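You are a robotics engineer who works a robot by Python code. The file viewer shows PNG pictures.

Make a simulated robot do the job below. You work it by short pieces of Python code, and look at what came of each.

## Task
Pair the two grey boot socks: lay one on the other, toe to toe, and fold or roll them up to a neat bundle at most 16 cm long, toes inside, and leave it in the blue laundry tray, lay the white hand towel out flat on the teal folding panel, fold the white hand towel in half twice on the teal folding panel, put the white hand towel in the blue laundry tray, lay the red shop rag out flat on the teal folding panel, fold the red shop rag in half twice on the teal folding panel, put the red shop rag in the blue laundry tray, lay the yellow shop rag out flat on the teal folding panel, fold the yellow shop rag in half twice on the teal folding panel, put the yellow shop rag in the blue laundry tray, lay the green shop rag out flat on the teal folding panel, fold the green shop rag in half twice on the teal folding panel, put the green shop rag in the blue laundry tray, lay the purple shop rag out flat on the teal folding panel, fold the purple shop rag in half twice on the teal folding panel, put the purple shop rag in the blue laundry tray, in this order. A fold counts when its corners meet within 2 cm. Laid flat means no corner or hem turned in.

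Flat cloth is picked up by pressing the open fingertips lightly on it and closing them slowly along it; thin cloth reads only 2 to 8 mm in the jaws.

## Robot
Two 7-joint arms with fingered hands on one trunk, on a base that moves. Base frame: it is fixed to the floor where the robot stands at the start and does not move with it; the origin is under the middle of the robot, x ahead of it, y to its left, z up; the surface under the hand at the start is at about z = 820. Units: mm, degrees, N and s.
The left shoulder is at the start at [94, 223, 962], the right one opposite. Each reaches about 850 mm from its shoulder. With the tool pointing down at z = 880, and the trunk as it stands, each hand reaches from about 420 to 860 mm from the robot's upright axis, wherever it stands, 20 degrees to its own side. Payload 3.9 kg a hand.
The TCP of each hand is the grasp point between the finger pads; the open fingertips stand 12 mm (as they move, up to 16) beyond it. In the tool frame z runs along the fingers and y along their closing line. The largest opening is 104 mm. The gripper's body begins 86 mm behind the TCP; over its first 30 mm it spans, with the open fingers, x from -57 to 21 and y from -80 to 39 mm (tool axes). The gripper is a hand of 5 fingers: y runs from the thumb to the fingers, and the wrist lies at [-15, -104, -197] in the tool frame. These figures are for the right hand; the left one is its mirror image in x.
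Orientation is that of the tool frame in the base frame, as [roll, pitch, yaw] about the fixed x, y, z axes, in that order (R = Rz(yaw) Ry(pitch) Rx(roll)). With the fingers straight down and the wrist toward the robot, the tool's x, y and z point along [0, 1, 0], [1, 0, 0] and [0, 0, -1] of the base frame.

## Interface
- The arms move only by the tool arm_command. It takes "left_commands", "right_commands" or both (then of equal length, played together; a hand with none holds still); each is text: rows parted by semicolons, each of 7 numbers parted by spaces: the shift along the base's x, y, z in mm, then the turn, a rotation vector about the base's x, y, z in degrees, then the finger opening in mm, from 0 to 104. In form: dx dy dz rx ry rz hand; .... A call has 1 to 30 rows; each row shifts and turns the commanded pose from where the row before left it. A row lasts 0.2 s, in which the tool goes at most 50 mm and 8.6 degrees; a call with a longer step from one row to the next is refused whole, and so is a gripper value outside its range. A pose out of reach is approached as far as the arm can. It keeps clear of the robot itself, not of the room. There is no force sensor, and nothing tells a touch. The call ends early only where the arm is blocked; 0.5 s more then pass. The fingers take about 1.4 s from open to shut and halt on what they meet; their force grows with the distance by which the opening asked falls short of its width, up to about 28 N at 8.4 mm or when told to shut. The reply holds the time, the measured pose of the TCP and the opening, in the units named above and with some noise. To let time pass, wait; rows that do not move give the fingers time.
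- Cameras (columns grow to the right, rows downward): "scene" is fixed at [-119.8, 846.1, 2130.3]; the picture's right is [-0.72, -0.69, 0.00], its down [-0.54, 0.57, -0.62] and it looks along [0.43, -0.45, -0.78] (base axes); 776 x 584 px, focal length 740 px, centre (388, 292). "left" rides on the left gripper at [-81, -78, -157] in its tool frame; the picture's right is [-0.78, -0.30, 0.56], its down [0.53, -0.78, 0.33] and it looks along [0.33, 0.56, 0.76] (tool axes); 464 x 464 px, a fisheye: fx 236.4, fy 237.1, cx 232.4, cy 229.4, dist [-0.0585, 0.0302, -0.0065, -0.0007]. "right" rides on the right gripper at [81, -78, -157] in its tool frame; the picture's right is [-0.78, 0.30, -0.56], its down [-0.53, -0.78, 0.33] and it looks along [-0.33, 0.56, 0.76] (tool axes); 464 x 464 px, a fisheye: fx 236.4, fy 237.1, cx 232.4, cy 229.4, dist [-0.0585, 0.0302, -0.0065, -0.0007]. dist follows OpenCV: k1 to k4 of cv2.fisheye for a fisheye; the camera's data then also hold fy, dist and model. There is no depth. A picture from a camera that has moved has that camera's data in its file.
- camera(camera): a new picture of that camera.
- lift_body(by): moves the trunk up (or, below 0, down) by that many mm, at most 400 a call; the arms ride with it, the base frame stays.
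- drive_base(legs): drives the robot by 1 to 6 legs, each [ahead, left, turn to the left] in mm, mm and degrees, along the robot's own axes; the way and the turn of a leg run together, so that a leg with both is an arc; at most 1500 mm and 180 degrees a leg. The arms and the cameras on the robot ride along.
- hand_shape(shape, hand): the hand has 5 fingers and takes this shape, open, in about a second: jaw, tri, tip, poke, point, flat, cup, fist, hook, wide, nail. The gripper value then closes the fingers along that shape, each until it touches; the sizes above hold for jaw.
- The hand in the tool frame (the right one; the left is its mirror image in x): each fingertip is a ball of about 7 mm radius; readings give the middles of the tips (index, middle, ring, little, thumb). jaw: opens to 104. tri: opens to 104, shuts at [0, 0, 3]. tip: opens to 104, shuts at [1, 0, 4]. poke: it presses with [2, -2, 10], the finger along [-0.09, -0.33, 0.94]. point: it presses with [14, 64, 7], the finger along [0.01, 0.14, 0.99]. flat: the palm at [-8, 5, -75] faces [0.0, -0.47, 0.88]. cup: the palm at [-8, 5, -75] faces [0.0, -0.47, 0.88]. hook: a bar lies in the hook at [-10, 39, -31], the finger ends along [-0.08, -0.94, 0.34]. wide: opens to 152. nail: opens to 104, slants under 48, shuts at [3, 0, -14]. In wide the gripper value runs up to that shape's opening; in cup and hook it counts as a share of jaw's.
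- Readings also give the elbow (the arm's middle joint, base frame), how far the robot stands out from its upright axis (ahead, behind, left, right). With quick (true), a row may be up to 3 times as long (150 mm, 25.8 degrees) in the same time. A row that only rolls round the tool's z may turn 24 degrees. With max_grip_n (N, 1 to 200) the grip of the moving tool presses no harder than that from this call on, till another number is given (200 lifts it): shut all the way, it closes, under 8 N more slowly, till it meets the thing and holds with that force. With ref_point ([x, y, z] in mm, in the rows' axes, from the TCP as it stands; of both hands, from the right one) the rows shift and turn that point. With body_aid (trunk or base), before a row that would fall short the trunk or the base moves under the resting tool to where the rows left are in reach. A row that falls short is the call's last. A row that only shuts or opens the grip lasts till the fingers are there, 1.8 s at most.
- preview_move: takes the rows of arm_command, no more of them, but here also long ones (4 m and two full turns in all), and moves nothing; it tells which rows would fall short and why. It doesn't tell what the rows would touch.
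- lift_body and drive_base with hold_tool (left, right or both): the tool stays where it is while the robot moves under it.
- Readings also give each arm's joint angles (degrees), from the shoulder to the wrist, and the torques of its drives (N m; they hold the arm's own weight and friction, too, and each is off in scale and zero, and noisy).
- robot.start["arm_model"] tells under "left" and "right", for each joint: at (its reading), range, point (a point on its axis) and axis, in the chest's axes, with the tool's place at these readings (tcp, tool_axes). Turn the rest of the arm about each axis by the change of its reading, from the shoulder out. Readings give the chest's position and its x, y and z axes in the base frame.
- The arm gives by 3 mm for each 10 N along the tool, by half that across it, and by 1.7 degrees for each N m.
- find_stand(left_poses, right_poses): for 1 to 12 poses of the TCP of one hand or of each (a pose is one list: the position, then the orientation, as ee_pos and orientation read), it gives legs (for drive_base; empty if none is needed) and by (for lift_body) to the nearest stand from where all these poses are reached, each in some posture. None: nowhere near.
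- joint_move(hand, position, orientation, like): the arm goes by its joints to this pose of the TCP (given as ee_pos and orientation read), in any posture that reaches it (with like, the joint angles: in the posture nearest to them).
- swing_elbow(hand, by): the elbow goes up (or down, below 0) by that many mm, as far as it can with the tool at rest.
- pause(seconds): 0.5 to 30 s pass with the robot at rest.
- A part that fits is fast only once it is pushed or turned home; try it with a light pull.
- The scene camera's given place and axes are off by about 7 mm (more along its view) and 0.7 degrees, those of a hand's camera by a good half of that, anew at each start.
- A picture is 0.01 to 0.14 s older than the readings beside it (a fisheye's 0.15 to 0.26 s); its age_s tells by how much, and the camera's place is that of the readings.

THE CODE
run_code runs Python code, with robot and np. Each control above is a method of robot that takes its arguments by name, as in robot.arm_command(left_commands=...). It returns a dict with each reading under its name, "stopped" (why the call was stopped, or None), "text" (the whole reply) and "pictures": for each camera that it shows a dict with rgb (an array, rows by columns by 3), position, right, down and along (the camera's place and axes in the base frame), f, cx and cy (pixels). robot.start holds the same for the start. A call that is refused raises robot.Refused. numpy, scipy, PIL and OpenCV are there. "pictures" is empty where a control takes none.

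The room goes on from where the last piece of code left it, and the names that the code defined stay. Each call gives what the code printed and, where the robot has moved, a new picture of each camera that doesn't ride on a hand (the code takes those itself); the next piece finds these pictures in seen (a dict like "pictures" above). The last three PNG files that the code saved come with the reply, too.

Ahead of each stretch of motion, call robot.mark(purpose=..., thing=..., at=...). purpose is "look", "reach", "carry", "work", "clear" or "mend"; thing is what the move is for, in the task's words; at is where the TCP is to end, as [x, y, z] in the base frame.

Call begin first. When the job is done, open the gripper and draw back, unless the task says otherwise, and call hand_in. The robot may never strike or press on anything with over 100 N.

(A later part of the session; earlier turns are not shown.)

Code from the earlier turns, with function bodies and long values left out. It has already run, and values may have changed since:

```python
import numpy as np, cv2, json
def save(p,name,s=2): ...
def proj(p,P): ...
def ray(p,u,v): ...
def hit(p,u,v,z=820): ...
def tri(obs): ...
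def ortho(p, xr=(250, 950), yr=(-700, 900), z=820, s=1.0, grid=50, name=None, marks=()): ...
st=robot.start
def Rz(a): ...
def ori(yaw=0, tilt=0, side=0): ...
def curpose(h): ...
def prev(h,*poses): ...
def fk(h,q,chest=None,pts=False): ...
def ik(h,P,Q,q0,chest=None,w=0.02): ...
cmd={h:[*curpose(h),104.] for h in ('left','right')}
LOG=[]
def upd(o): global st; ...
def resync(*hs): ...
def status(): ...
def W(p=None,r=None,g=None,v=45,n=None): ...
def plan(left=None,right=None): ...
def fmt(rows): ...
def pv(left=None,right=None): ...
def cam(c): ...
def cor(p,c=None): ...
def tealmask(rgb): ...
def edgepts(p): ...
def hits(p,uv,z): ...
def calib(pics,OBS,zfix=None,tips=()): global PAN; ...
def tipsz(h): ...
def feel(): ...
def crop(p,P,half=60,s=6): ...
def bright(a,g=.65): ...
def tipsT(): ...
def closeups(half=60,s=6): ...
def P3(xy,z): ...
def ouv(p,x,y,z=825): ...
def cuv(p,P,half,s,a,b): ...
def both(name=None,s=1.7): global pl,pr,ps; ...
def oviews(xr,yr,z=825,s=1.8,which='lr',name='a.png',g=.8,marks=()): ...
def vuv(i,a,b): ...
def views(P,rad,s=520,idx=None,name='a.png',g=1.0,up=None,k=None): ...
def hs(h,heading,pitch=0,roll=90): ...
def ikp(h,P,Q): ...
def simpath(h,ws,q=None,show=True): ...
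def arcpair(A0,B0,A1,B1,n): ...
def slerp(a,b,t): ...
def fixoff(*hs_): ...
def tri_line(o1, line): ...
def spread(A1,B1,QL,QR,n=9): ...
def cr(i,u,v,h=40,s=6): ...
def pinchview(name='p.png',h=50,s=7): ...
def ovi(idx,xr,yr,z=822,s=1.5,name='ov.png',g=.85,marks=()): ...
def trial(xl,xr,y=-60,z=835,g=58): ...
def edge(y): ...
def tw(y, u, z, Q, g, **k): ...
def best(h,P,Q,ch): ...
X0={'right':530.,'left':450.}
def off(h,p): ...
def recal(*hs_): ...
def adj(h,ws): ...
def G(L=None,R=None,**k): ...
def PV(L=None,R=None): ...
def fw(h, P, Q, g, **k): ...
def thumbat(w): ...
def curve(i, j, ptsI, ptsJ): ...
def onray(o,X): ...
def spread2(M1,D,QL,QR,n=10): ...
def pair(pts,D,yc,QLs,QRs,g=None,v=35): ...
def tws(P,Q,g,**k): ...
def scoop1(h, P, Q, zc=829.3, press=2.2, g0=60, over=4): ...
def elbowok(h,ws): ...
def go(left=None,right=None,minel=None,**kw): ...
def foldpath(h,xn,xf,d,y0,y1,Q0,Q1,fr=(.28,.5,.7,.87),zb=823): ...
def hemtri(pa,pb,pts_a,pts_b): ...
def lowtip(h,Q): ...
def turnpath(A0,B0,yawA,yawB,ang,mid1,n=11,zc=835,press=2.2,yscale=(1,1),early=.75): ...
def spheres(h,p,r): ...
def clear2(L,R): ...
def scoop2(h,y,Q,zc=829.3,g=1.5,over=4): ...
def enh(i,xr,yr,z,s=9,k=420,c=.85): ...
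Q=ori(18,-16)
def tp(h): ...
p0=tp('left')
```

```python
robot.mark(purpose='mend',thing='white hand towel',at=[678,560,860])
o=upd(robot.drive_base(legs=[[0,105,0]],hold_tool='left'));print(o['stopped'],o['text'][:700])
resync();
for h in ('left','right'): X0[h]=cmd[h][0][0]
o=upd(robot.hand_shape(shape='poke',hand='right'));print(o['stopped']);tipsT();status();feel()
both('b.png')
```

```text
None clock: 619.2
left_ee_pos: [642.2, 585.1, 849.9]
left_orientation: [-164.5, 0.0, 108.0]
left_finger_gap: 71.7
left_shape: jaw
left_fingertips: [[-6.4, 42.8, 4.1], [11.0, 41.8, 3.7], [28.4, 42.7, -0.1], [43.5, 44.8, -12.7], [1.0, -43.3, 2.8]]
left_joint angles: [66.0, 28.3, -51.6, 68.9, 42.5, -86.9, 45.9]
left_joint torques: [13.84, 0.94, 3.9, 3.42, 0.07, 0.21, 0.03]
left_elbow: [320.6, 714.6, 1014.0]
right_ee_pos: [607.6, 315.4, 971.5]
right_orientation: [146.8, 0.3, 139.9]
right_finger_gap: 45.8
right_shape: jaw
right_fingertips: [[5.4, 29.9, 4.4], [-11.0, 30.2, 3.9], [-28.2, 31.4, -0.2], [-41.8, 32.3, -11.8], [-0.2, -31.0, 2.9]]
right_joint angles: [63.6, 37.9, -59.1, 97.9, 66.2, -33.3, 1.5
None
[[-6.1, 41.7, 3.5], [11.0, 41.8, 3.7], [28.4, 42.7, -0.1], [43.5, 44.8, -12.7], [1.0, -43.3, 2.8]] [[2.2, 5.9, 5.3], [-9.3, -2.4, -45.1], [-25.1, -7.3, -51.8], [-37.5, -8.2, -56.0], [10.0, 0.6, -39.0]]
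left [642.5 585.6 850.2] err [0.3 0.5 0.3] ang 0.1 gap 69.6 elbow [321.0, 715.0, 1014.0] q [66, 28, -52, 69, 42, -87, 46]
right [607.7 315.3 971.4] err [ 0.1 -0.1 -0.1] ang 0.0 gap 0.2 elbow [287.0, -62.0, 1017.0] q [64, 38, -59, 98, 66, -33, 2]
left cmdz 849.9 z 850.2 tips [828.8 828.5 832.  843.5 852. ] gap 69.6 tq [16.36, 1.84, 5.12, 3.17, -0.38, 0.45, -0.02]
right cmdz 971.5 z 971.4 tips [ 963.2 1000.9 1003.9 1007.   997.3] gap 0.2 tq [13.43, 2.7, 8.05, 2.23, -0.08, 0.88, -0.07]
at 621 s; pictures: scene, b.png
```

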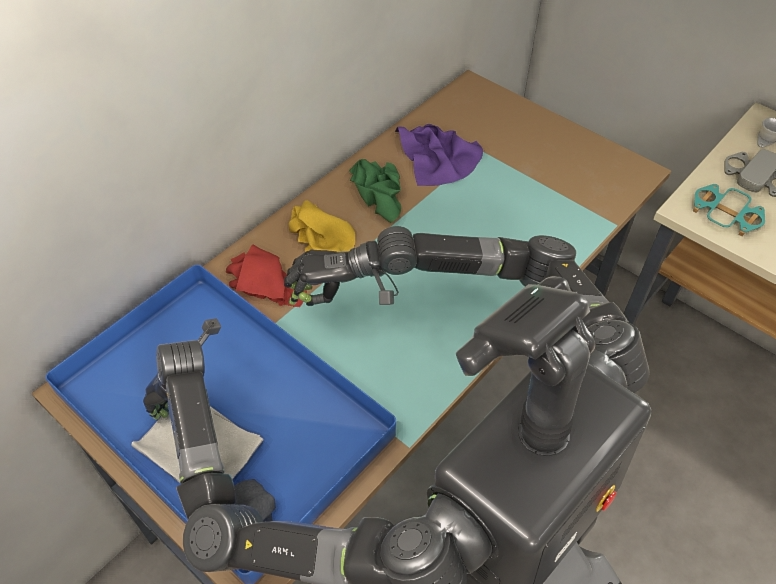

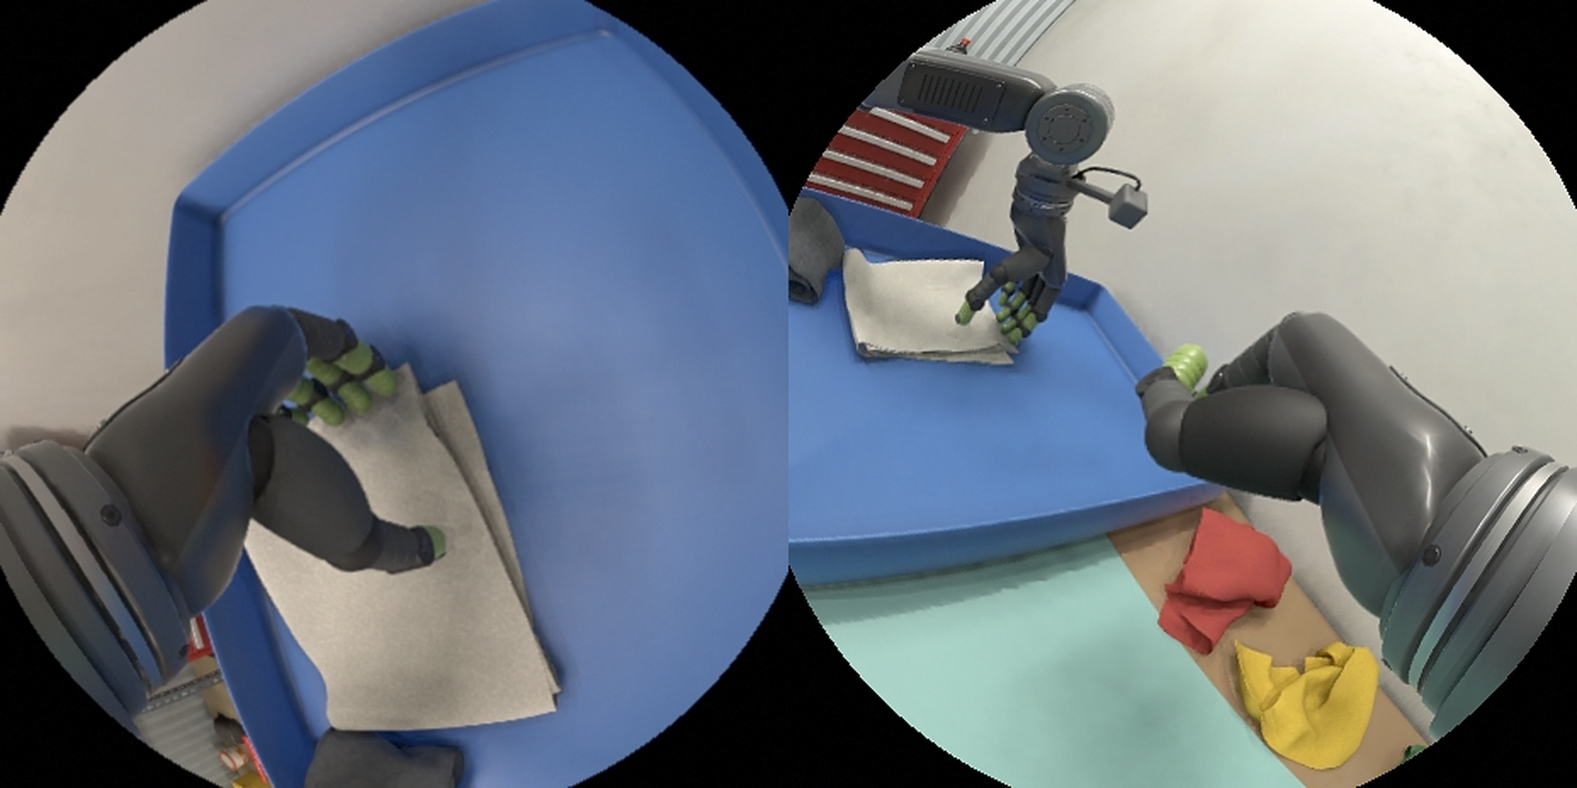

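```python
cmd['right'][2]=0.0 if len(cmd['right'])>2 else None
print(cmd['right'],cmd['left'])
QP=ori(50,35);PK=np.array([2.2,5.9,5.3])
def pk(P,Q=QP,**k): return W(np.array(P,float)-Q.apply(PK),Q,None,**k)
R=[pk([655,500,925],v=45),pk([673,560,850],v=35)]
print(PV(None,R),clear2([W(n=1)],R))
```

```text
[array([607.6, 315.4, 971.5]), Rotation.from_matrix(array([[-0.76491092,  0.53678662,  0.35604974],
                            [ 0.6441148 ,  0.64190565,  0.41602075],
                            [-0.00523596,  0.54755572, -0.83675284]])), 0.0] [array([642.2, 585.1, 849.9]), Rotation.from_matrix(array([[-0.30901699,  0.91646702, -0.2541588 ],
                            [ 0.95105652,  0.29777819, -0.0825812 ],
                            [ 0.        , -0.26723838, -0.96363045]])), 70]
right maxerr 0 min elbow z 987 min wrist z 953 q [65, -6, -72, 45, 64, -12, -9] elbow [341.0, 179.0, 996.0] wrist [553.0, 391.0, 953.0]
every row is in reach (1, 7)
at 621 s; pictures: scene
```

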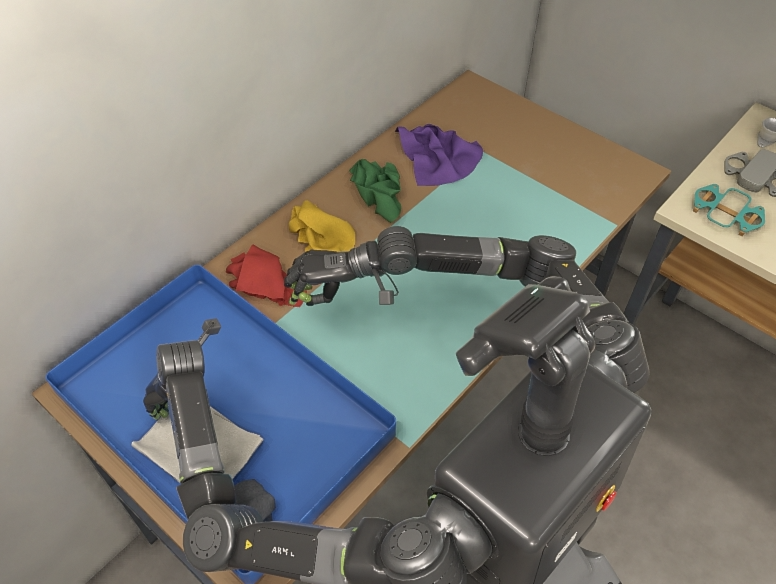

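```python
def near(pL,QL,pR,QR,k=4):
    A=spheres('left',np.array(pL,float),QL);B=spheres('right',np.array(pR,float),QR)
    d=sorted((round(np.linalg.norm(a-b)-ra-rb),i,j) for i,(a,ra) in enumerate(A) for j,(b,rb) in enumerate(B));return d[:k]
for QR in (ori(50,35),ori(50,42),ori(60,40),ori(45,35,-10),ori(45,35,10)):
    w=pk([673,560,830],QR);print(near(cmd['left'][0],cmd['left'][1],w['p'],QR),near(cmd['left'][0]+[-3,-20,-3],cmd['left'][1],w['p']+[8,0,0],QR),(w['p']+QR.apply([-15,-104,-197])).round())
```

```text
[(8, 4, 4), (16, 2, 4), (17, 4, 5), (19, 2, 2)] [(-8, 4, 4), (1, 2, 4), (4, 4, 6), (8, 4, 5)] [554. 391. 933.]
[(13, 4, 4), (18, 2, 4), (19, 2, 2), (19, 4, 5)] [(-3, 4, 4), (1, 2, 4), (9, 4, 5), (10, 4, 6)] [547. 383. 907.]
[(16, 4, 4), (20, 2, 2), (20, 4, 5), (22, 2, 4)] [(0, 4, 4), (7, 2, 4), (13, 4, 5), (15, 4, 6)] [581. 366. 914.]
[(1, 4, 4), (7, 2, 4), (7, 4, 5), (13, 4, 6)] [(-16, 4, 4), (-10, 2, 4), (-9, 4, 6), (-4, 4, 5)] [514. 427. 933.]
[(12, 4, 4), (19, 2, 2), (20, 2, 4), (24, 4, 5)] [(-4, 4, 4), (5, 2, 4), (11, 4, 6), (16, 2, 2)] [567. 380. 928.]
at 621 s; pictures: none, as the robot has not moved
```

```python
mid=tipsz('left')[1];print(mid)
QL=ori(18,-16,-12);MF=np.array([11,41.8,3.7])
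def lf(P,**k): return W(np.array(P,float)-QL.apply(MF),QL,None,**k)
QP=ori(52,35,5)
L=[lf(mid+[0,0,0.5],n=4),lf(mid+[0,0,0.5],n=3)];R=[pk([655,500,925],QP,n=4),pk([673,559,850],QP,n=3)]
print(PV(L,R),clear2(L,R));print(near(L[-1]['p']+[-3,-20,-3],QL,R[-1]['p']+[8,0,-20],QP))
G(L,R);recal('right');both('b.png');print(tipsz('left').round(1),tipsz('right')[0].round(1))
views([682,572,835],50,s=600,name='a.png',g=1.0,k=3)
```

```text
[676.49315047 608.21112859 835.53260129]
left maxerr 0 min elbow z 1006 min wrist z 1064 q [62, 32, -46, 72, 49, -81, 48] elbow [304.0, 736.0, 1006.0] wrist [580.0, 625.0, 1064.0]
right maxerr 0 min elbow z 988 min wrist z 951 q [63, -9, -58, 38, 92, -21, -48] elbow [334.0, 195.0, 988.0] wrist [574.0, 376.0, 951.0]
every row is in reach (17, 7)
[(7, 2, 4), (7, 4, 4), (18, 2, 2), (22, 4, 6)]
t=623.1 rows 8
left [643.5 587.5 854.8] err [0.6 0.7 1.6] ang 0.2 gap 69.6 elbow [304.0, 736.0, 1006.0] q [62, 32, -45, 72, 48, -82, 48]
right [672.6 551.7 851.7] err [2.3 0.4 0.3] ang 0.3 gap 0.2 elbow [339.0, 190.0, 996.0] q [64, -8, -63, 39, 96, -19, -46]
[[684.1 592.  840.9]
 [677.2 608.8 837.7]
 [672.6 626.1 837.5]
 [671.5 644.  845.8]
 [603.  574.9 863.8]] [671.9 554.6 849.3]
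at 623 s; pictures: scene, b.png, a.png
```

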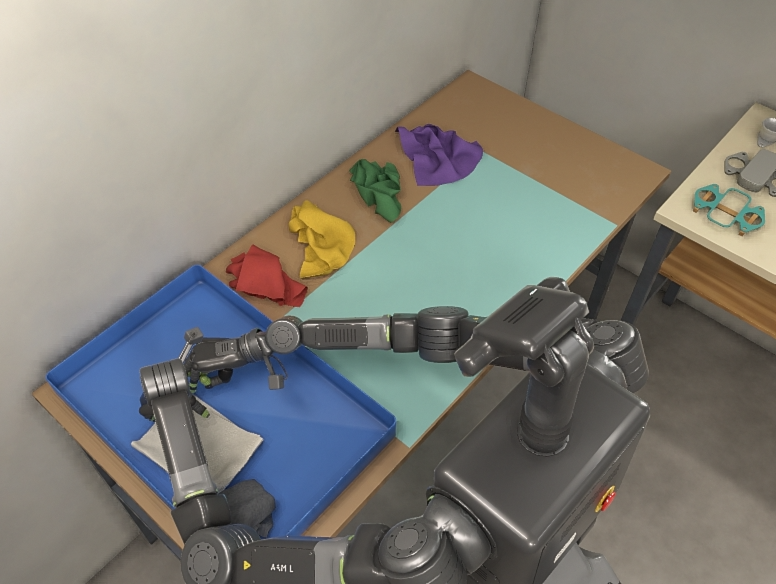

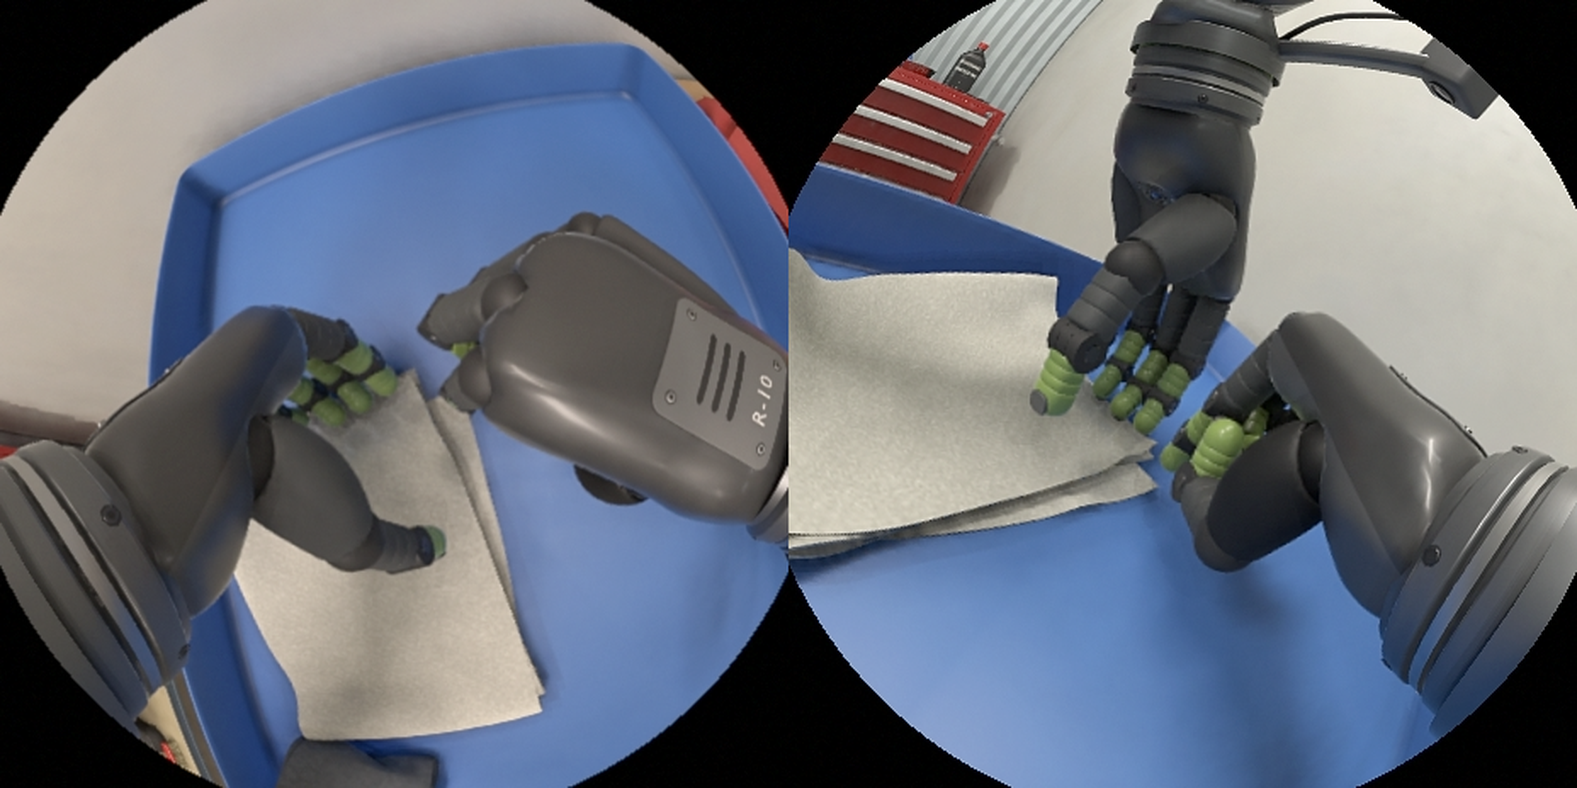

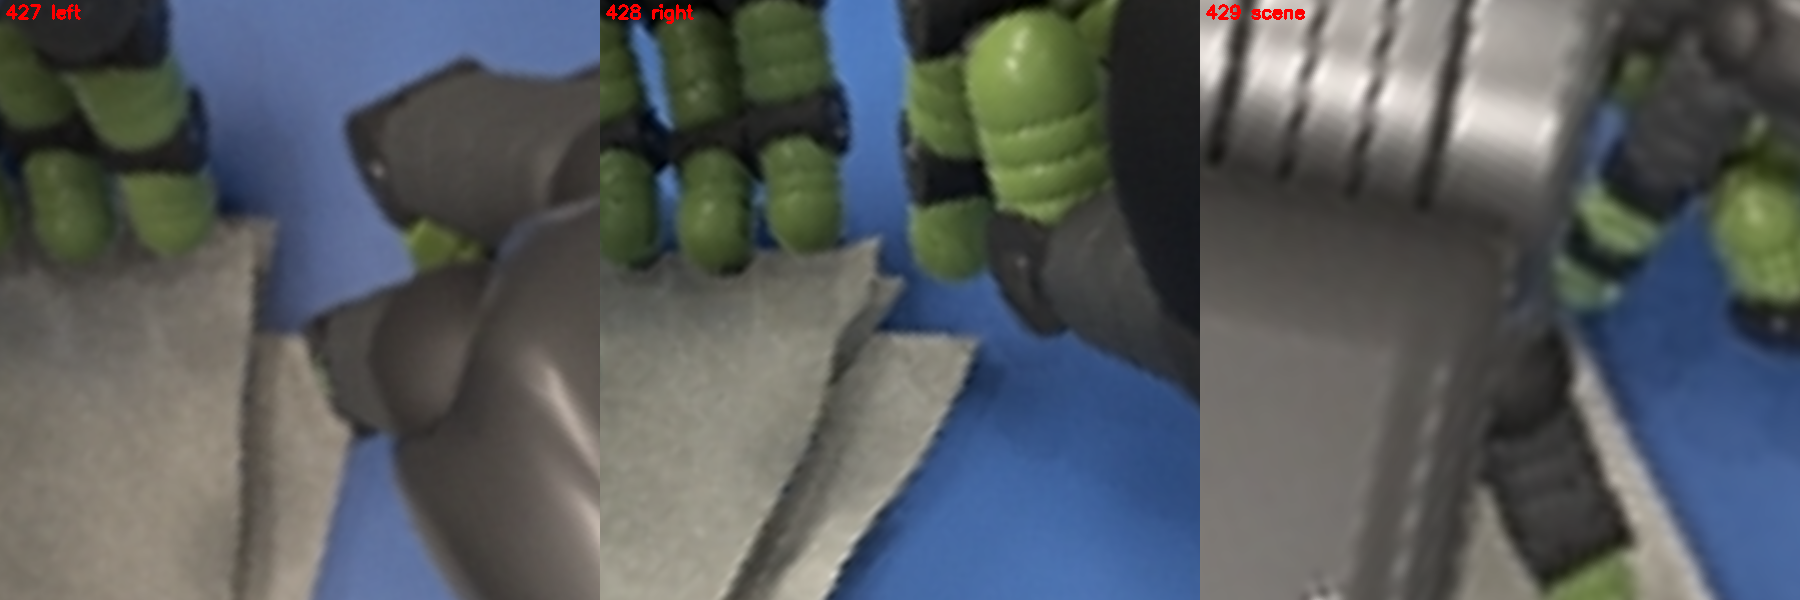

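```python
tipsT();PK=np.array(st['right_fingertips'][0]);recal('left')
for z in (826,829,832): print(z,hit(*vuv(428,377,338),z=z).round(1),hit(*vuv(428,345,338),z=z).round(1),hit(*vuv(428,350,420),z=z).round(1),hit(*vuv(428,303,278),z=z).round(1))
print(tri([vuv(428,377,338),vuv(421,412,474)]),tri([vuv(428,303,278),vuv(427,277,218)]),tri([vuv(428,278,238),vuv(427,255,222)]),tri([vuv(428,345,240),vuv(429,388,285)]))
```

```text
[[-7.5, 42.3, 4.1], [11.0, 41.8, 3.7], [28.4, 42.7, -0.1], [43.5, 44.8, -12.7], [1.0, -43.3, 2.8]] [[2.1, 0.1, 3.2], [-9.5, -3.9, -46.9], [-24.8, -7.8, -55.3], [-36.9, -8.8, -61.5], [6.5, -3.2, -41.1]]
826 [689.  561.6 826. ] [686.8 566.6 826. ] [666.1 554.3 826. ] [702.2 584.  826. ]
829 [684.8 559.2 829. ] [682.7 564.1 829. ] [662.4 552.2 829. ] [697.7 581.  829. ]
832 [680.6 556.9 832. ] [678.5 561.6 832. ] [658.8 550.  832. ] [693.1 578.1 832. ]
(array([678.1, 557. , 833.6]), [1.4, 1.4]) (array([696.1, 581.3, 829.7]), [1.0, 1.0]) (array([690.9, 582.3, 840.1]), [1.0, 1.0]) (array([672.9, 559.1, 851.7]), [2.0, 2.0])
at 623 s; pictures: none, as the robot has not moved
```

```python
mid=tipsz('left')[1]
L=[lf([mid[0],mid[1]-1,836],n=2),lf([mid[0],mid[1]-1,832.6],n=2)];R=[pk([674,560,838],QP,n=2),pk([674,560,831],QP,n=2)]
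G(L,R,quiet=True);feel();print(tp('left'),tp('right'));both();print(tipsz('left').round(1),tipsz('right')[0].round(1))
views([682,572,835],50,s=600,name='a.png',g=1.0,k=3)
```

```text
Traceback (most recent call last):
  File "code228", line 3, in <module>
    G(L,R,quiet=True);feel();print(tp('left'),tp('right'));both();print(tipsz('left').round(1),tipsz('right')[0].round(1))
    ~^^^^^^^^^^^^^^^^
  File "code140", line 9, in G
    def G(L=None,R=None,**k): return go(adj('left',L),adj('right',R),**k)
                                     ~~^^^^^^^^^^^^^^^^^^^^^^^^^^^^^^^^^^
  File "code157", line 12, in go
    if ws: elbowok(h,ws)
           ~~~~~~~^^^^^^
  File "code157", line 9, in elbowok
    if np.hypot(dx,dz)<(100 if t==0 else 72): raise RuntimeError('%s arm near the table: %s'%(h,E.round()))
                                              ^^^^^^^^^^^^^^^^^^^^^^^^^^^^^^^^^^^^^^^^^^^^^^^^^^^^^^^^^^^^^
RuntimeError: right arm near the table: [577. 379. 946.]
at 623 s; pictures: none, as the robot has not moved
```

```python
QP=ori(50,29,6)
L=[lf([mid[0],mid[1]-1,836],n=2),lf([mid[0],mid[1]-1,832.6],n=2)];R=[pk([674,560,838],QP,n=2),pk([674,560,831],QP,n=2)]
print(PV(L,R),near(L[-1]['p']+[-3,-20,0],QL,R[-1]['p']+[8,0,0],QP))
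G(L,R,quiet=True);feel();print(tp('left'),tp('right'));both();print(tipsz('left').round(1),tipsz('right')[0].round(1))
views([682,572,835],50,s=600,name='a.png',g=1.0,k=3)
```

```text
left maxerr 0 min elbow z 1002 min wrist z 1059 q [61, 32, -45, 71, 48, -81, 48] elbow [304.0, 734.0, 1002.0] wrist [581.0, 625.0, 1059.0]
right maxerr 0 min elbow z 1005 min wrist z 953 q [67, -14, -63, 27, 97, -22, -46] elbow [338.0, 223.0, 1014.0] wrist [583.0, 392.0, 953.0]
every row is in reach [(-1, 4, 4), (4, 2, 4), (13, 4, 6), (18, 2, 2)]
left cmdz 848.2 z 853.2 tips [832.6 829.3 829.1 837.4 854.9] gap 69.5 tq [12.99, 1.99, 3.71, 3.1, 0.11, 0.23, 0.06]
right cmdz 833.2 z 833.7 tips [824.4 864.9 868.9 872.7 861.6] gap 0.2 tq [15.49, -1.49, 3.52, 3.65, 0.14, 0.46, -0.08]
[643.59237126 586.42132452 849.799021  ] [674.87655012 557.27513305 833.5429825 ]
[[685.6 590.3 839.6]
 [678.7 607.2 836.3]
 [673.6 622.8 836.1]
 [672.9 642.4 844.4]
 [604.3 573.1 861.9]] [674.1 562.2 831.4]
at 624 s; pictures: scene, a.png
```

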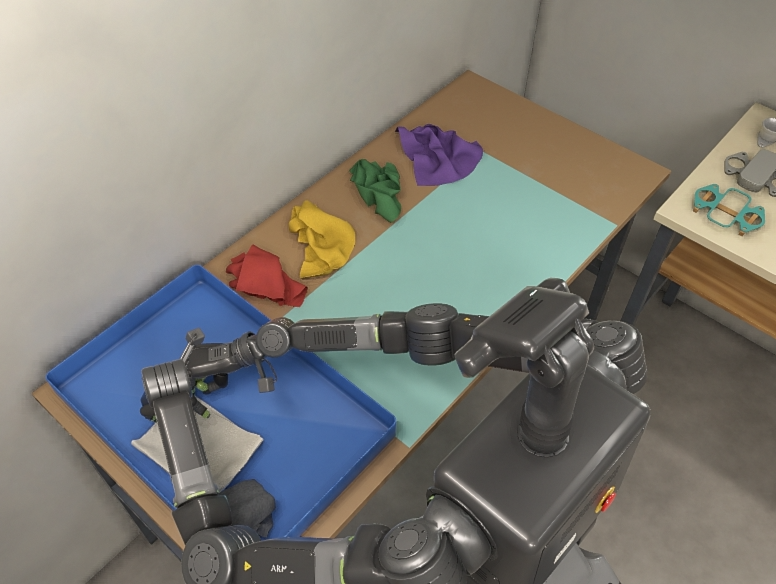

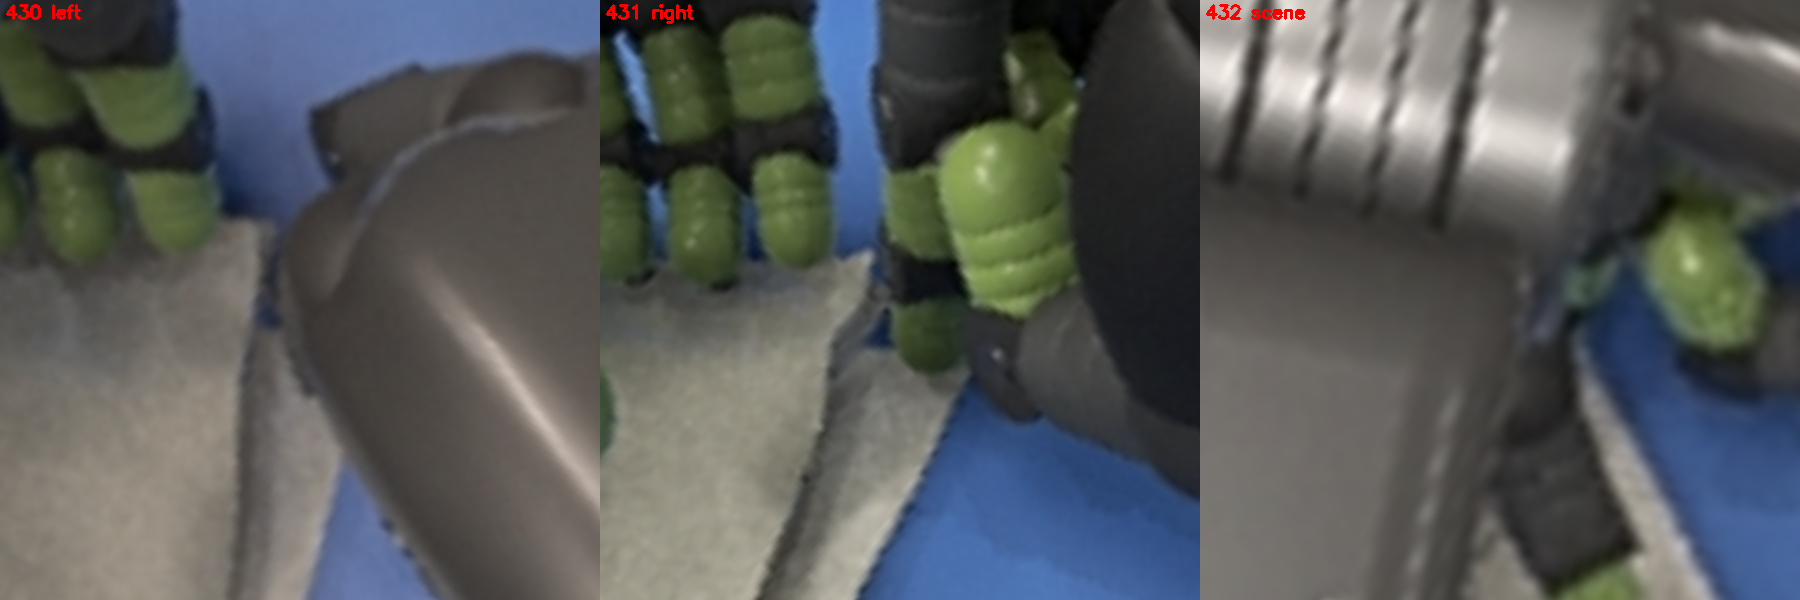

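```python
pL=tp('left');pR=tp('right')
G([W(n=2),W(pL+[0,-13,1],QL,n=3)],[W(pR+[0,-1,-3.5],QP,n=2),W(n=3)],quiet=True);feel();both();print(tipsz('left').round(1),tipsz('right')[0].round(1))
views([682,572,835],50,s=600,name='a.png',g=1.0,k=3)
```

```text
left cmdz 849.2 z 852.6 tips [832.1 829.  828.9 837.3 854.1] gap 69.5 tq [14.0, 0.61, 3.53, 3.47, 0.3, 0.29, 0.07]
right cmdz 829.7 z 833.9 tips [824.6 864.9 868.9 872.7 861.7] gap 0.2 tq [12.83, -1.32, 2.81, 1.48, -0.18, -0.17, -0.17]
[[684.  579.  839.1]
 [677.  595.9 836. ]
 [673.  612.6 835.9]
 [671.2 631.  844.3]
 [602.7 561.4 861.1]] [673.2 561.7 831.6]
at 626 s; pictures: scene, a.png
```

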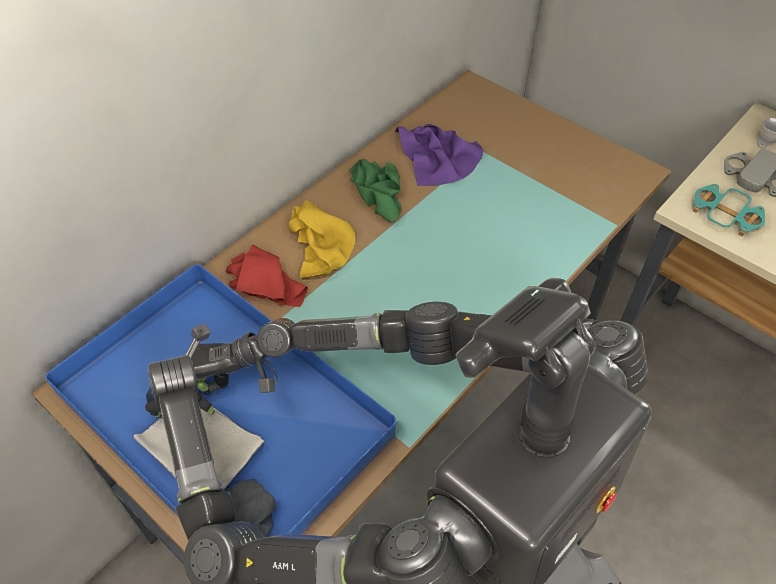

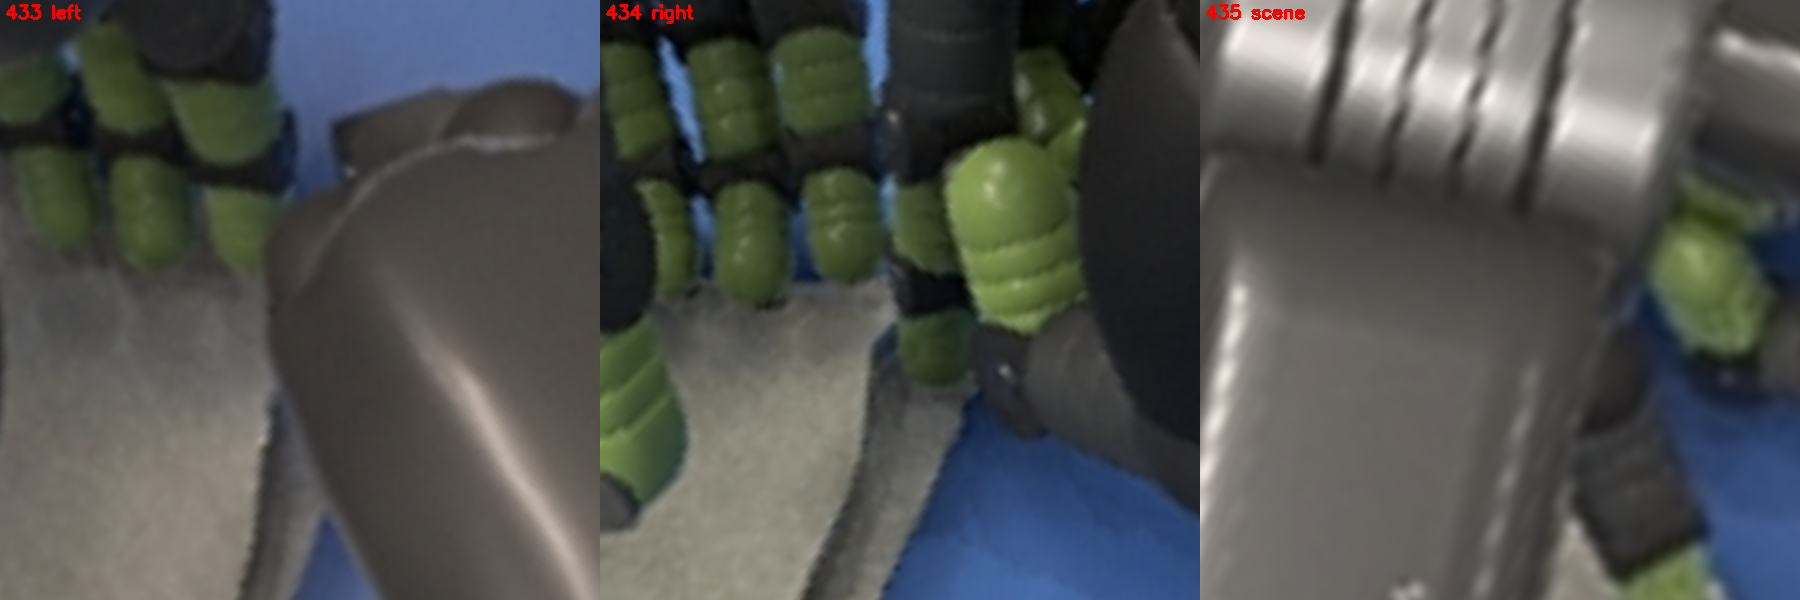

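```python
views([625,565,832],110,s=800,idx=[431,434],name='a.png',g=0.9,k=2)
oviews((440,780),(480,780),z=830,s=2.0,which='lrs',name='b.png')
```

```text
at 626 s; pictures: a.png, b.png
```

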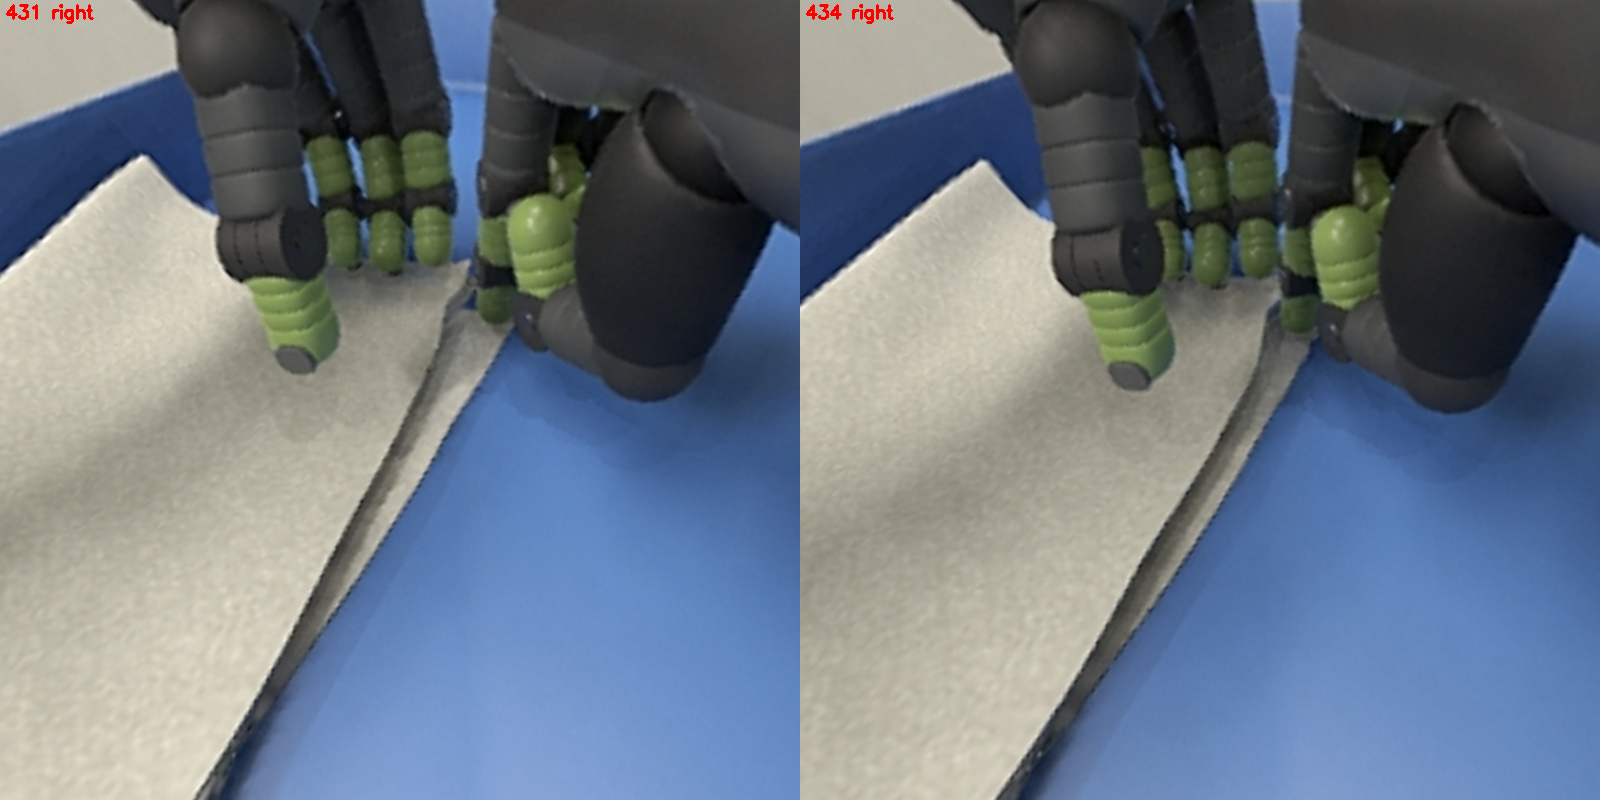

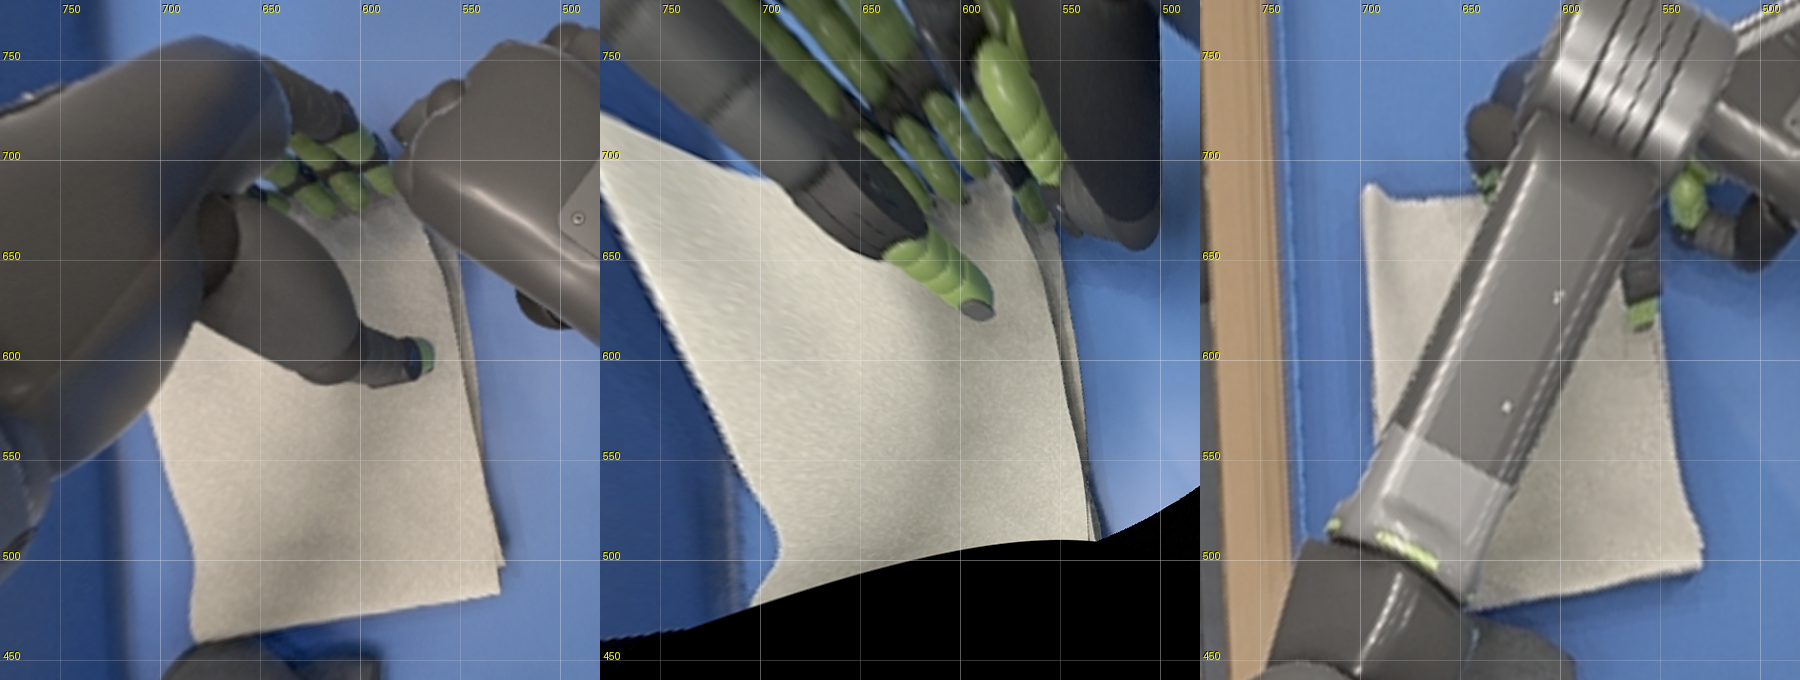

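```python
pL=tp('left');pR=tp('right')
G([W(pL+[0,0,12],QL,n=2),W(pL+[8,12,12],QL,n=1)],None,quiet=True);both();i1=len(LOG)-3
views([682,580,835],50,s=600,name='a.png',g=1.0,k=3);print(tipsz('left').round(1))
```

```text
[[692.9 589.3 846.6]
 [686.6 605.9 842.8]
 [682.  622.8 843.2]
 [680.3 641.3 851.3]
 [611.9 572.2 869.9]]
at 627 s; pictures: scene, a.png
```

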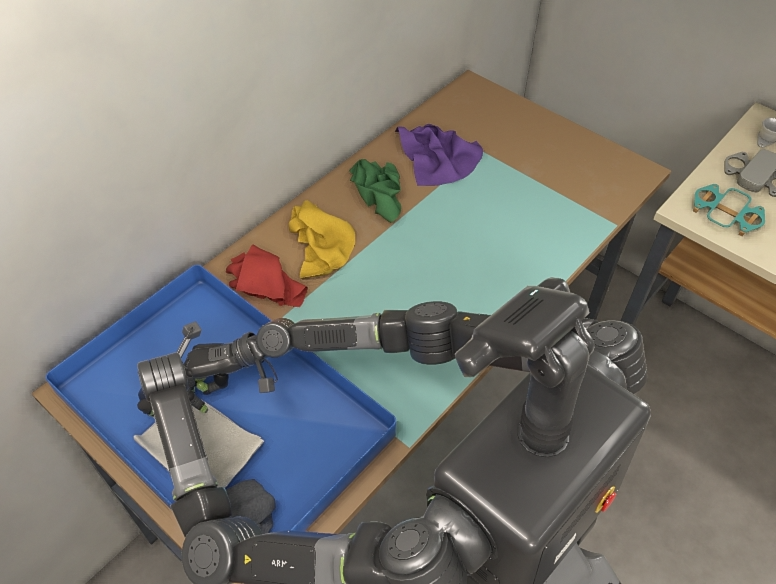

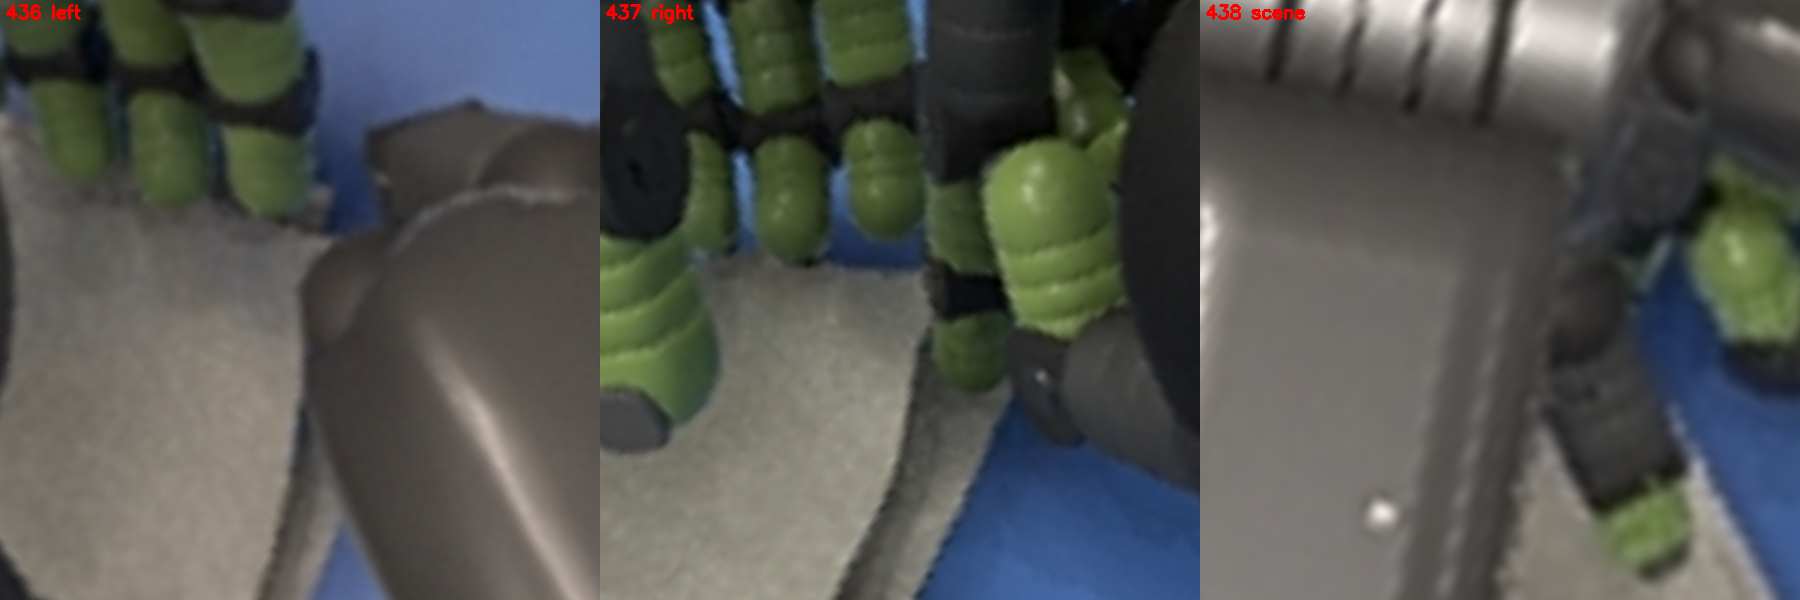

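```python
print('L3',hit(*vuv(436,328,186),z=830).round(1),'L4 hem',hit(*vuv(436,325,237),z=834).round(1),hit(*vuv(436,215,210),z=836).round(1),'L1 right hem',hit(*vuv(437,408,390),z=826).round(1),hit(*vuv(437,385,470),z=826).round(1))
pL=tp('left');pR=tp('right');m=tipsz('left')[1]
dL=np.array([684,608,831.8])-m
G([W(pL+dL*[1,1,.5],QL,n=1),W(pL+dL,QL,n=2),W(n=2)],[W(n=2),W(pR+[0,0,8],QP,n=1),W(pR+[3,-4,8],QP,n=1),W(pR+[3,-4,1.2],QP,n=1)],quiet=True)
feel();print(tp('left'),tp('right'));both();print(tipsz('left').round(1),tipsz('right')[0].round(1))
views([682,580,835],50,s=600,name='a.png',g=1.0,k=3)
```

```text
L3 [703.  587.5 830. ] L4 hem [693.7 582.2 834. ] [687.9 600.5 836. ] L1 right hem [677. 558. 826.] [657.4 552.5 826. ]
left cmdz 850.3 z 851.1 tips [830.3 827.2 826.6 835.2 853. ] gap 69.3 tq [15.93, 2.42, 4.18, 3.03, -0.1, 0.37, -0.07]
right cmdz 831.0 z 833.4 tips [824.1 864.4 868.4 872.2 861.2] gap 0.2 tq [14.98, -2.38, 3.93, 2.02, 0.24, 0.19, -0.14]
[648.95771673 587.53165893 851.83207524] [677.87655012 552.27513305 831.2429825 ]
[[688.9 592.3 837.3]
 [681.9 609.4 834.2]
 [678.2 625.6 833.6]
 [676.3 644.3 842.2]
 [607.7 575.1 860. ]] [676.9 558.1 831.1]
at 629 s; pictures: scene, a.png
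```

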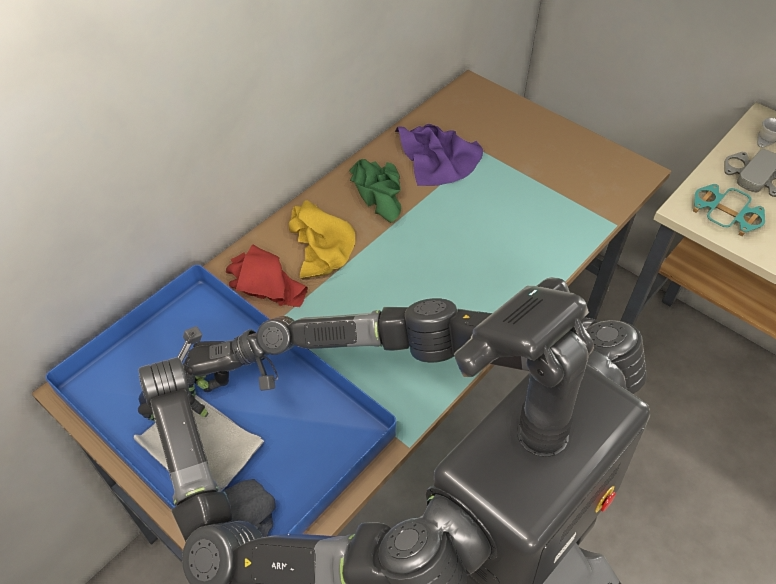

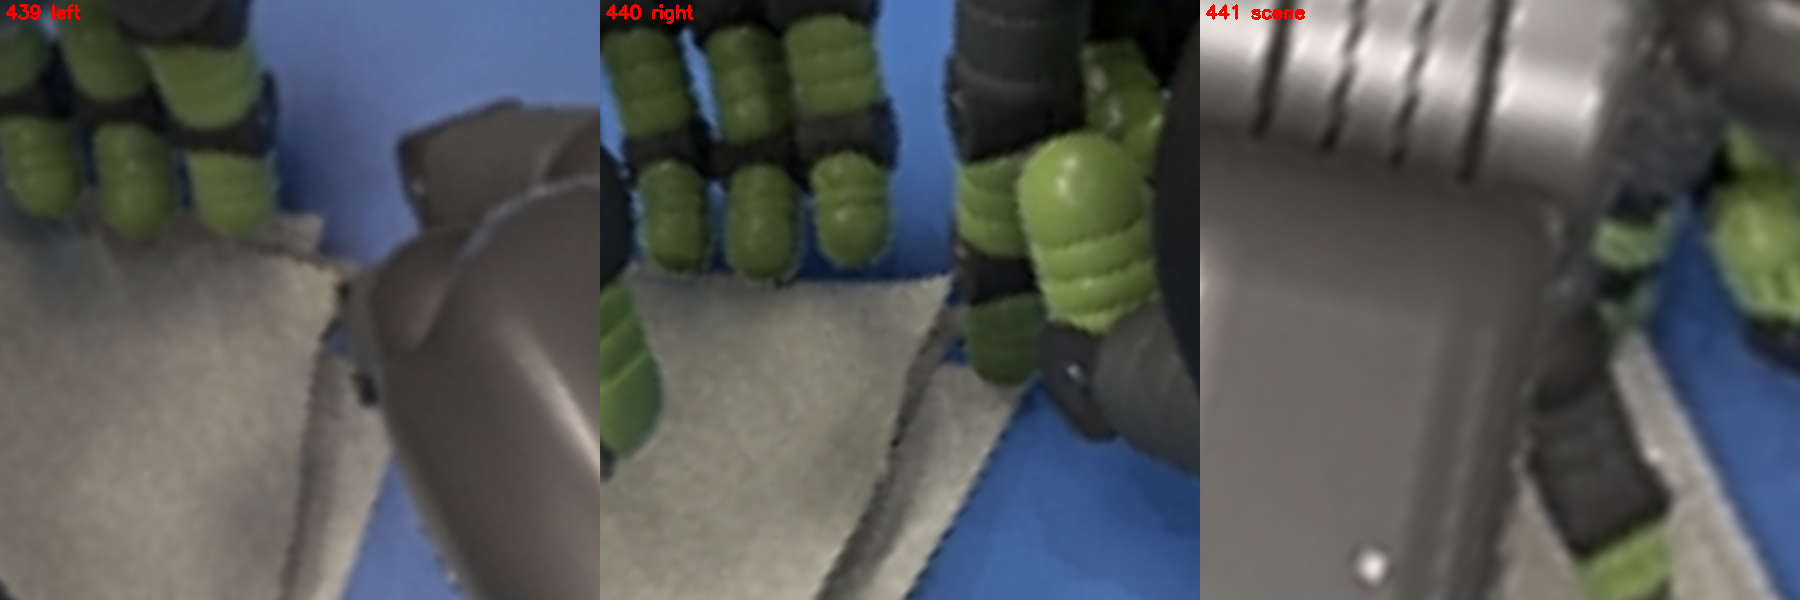

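```python
print('L1',hit(*vuv(440,350,365),z=828).round(1),hit(*vuv(440,430,390),z=826).round(1),hit(*vuv(440,370,480),z=826).round(1),'L3',hit(*vuv(439,322,216),z=829).round(1),'L4',tri([vuv(439,340,275),vuv(440,350,275)]))
pL=tp('left');pR=tp('right')
G([W(pL+[1,0,-3.8],QL,n=2),W(n=4)],[W(pR+[0,0,-.8],QP,n=2),W(pR+[10,10,-.8],QP,n=4)],quiet=True)
feel();print(tp('left'),tp('right'));both();print(tipsz('left').round(1),tipsz('right')[0].round(1))
views([682,580,835],50,s=600,name='a.png',g=1.0,k=3)
```

```text
L1 [677.4 568.3 828. ] [679.  554.7 826. ] [655.2 552.8 826. ] L3 [698.5 584.9 829. ] L4 (array([688.6, 574.8, 837.3]), [0.8, 0.8])
left cmdz 846.5 z 849.3 tips [828.8 825.7 825.9 833.8 850.9] gap 69.3 tq [13.27, 1.62, 3.39, 2.46, -0.16, 0.17, 0.07]
right cmdz 830.3 z 832.4 tips [823.1 863.5 867.5 871.3 860.2] gap 0.2 tq [12.79, -2.22, 1.93, 2.38, -0.09, -0.43, -0.19]
[649.95771673 587.53165893 848.03207524] [687.87655012 562.27513305 830.4429825 ]
[[691.4 592.  835.8]
 [684.4 609.  832.7]
 [679.7 624.8 832.9]
 [678.8 644.  840.8]
 [610.1 574.7 857.9]] [681.1 564.  830.1]
at 630 s; pictures: scene, a.png
```

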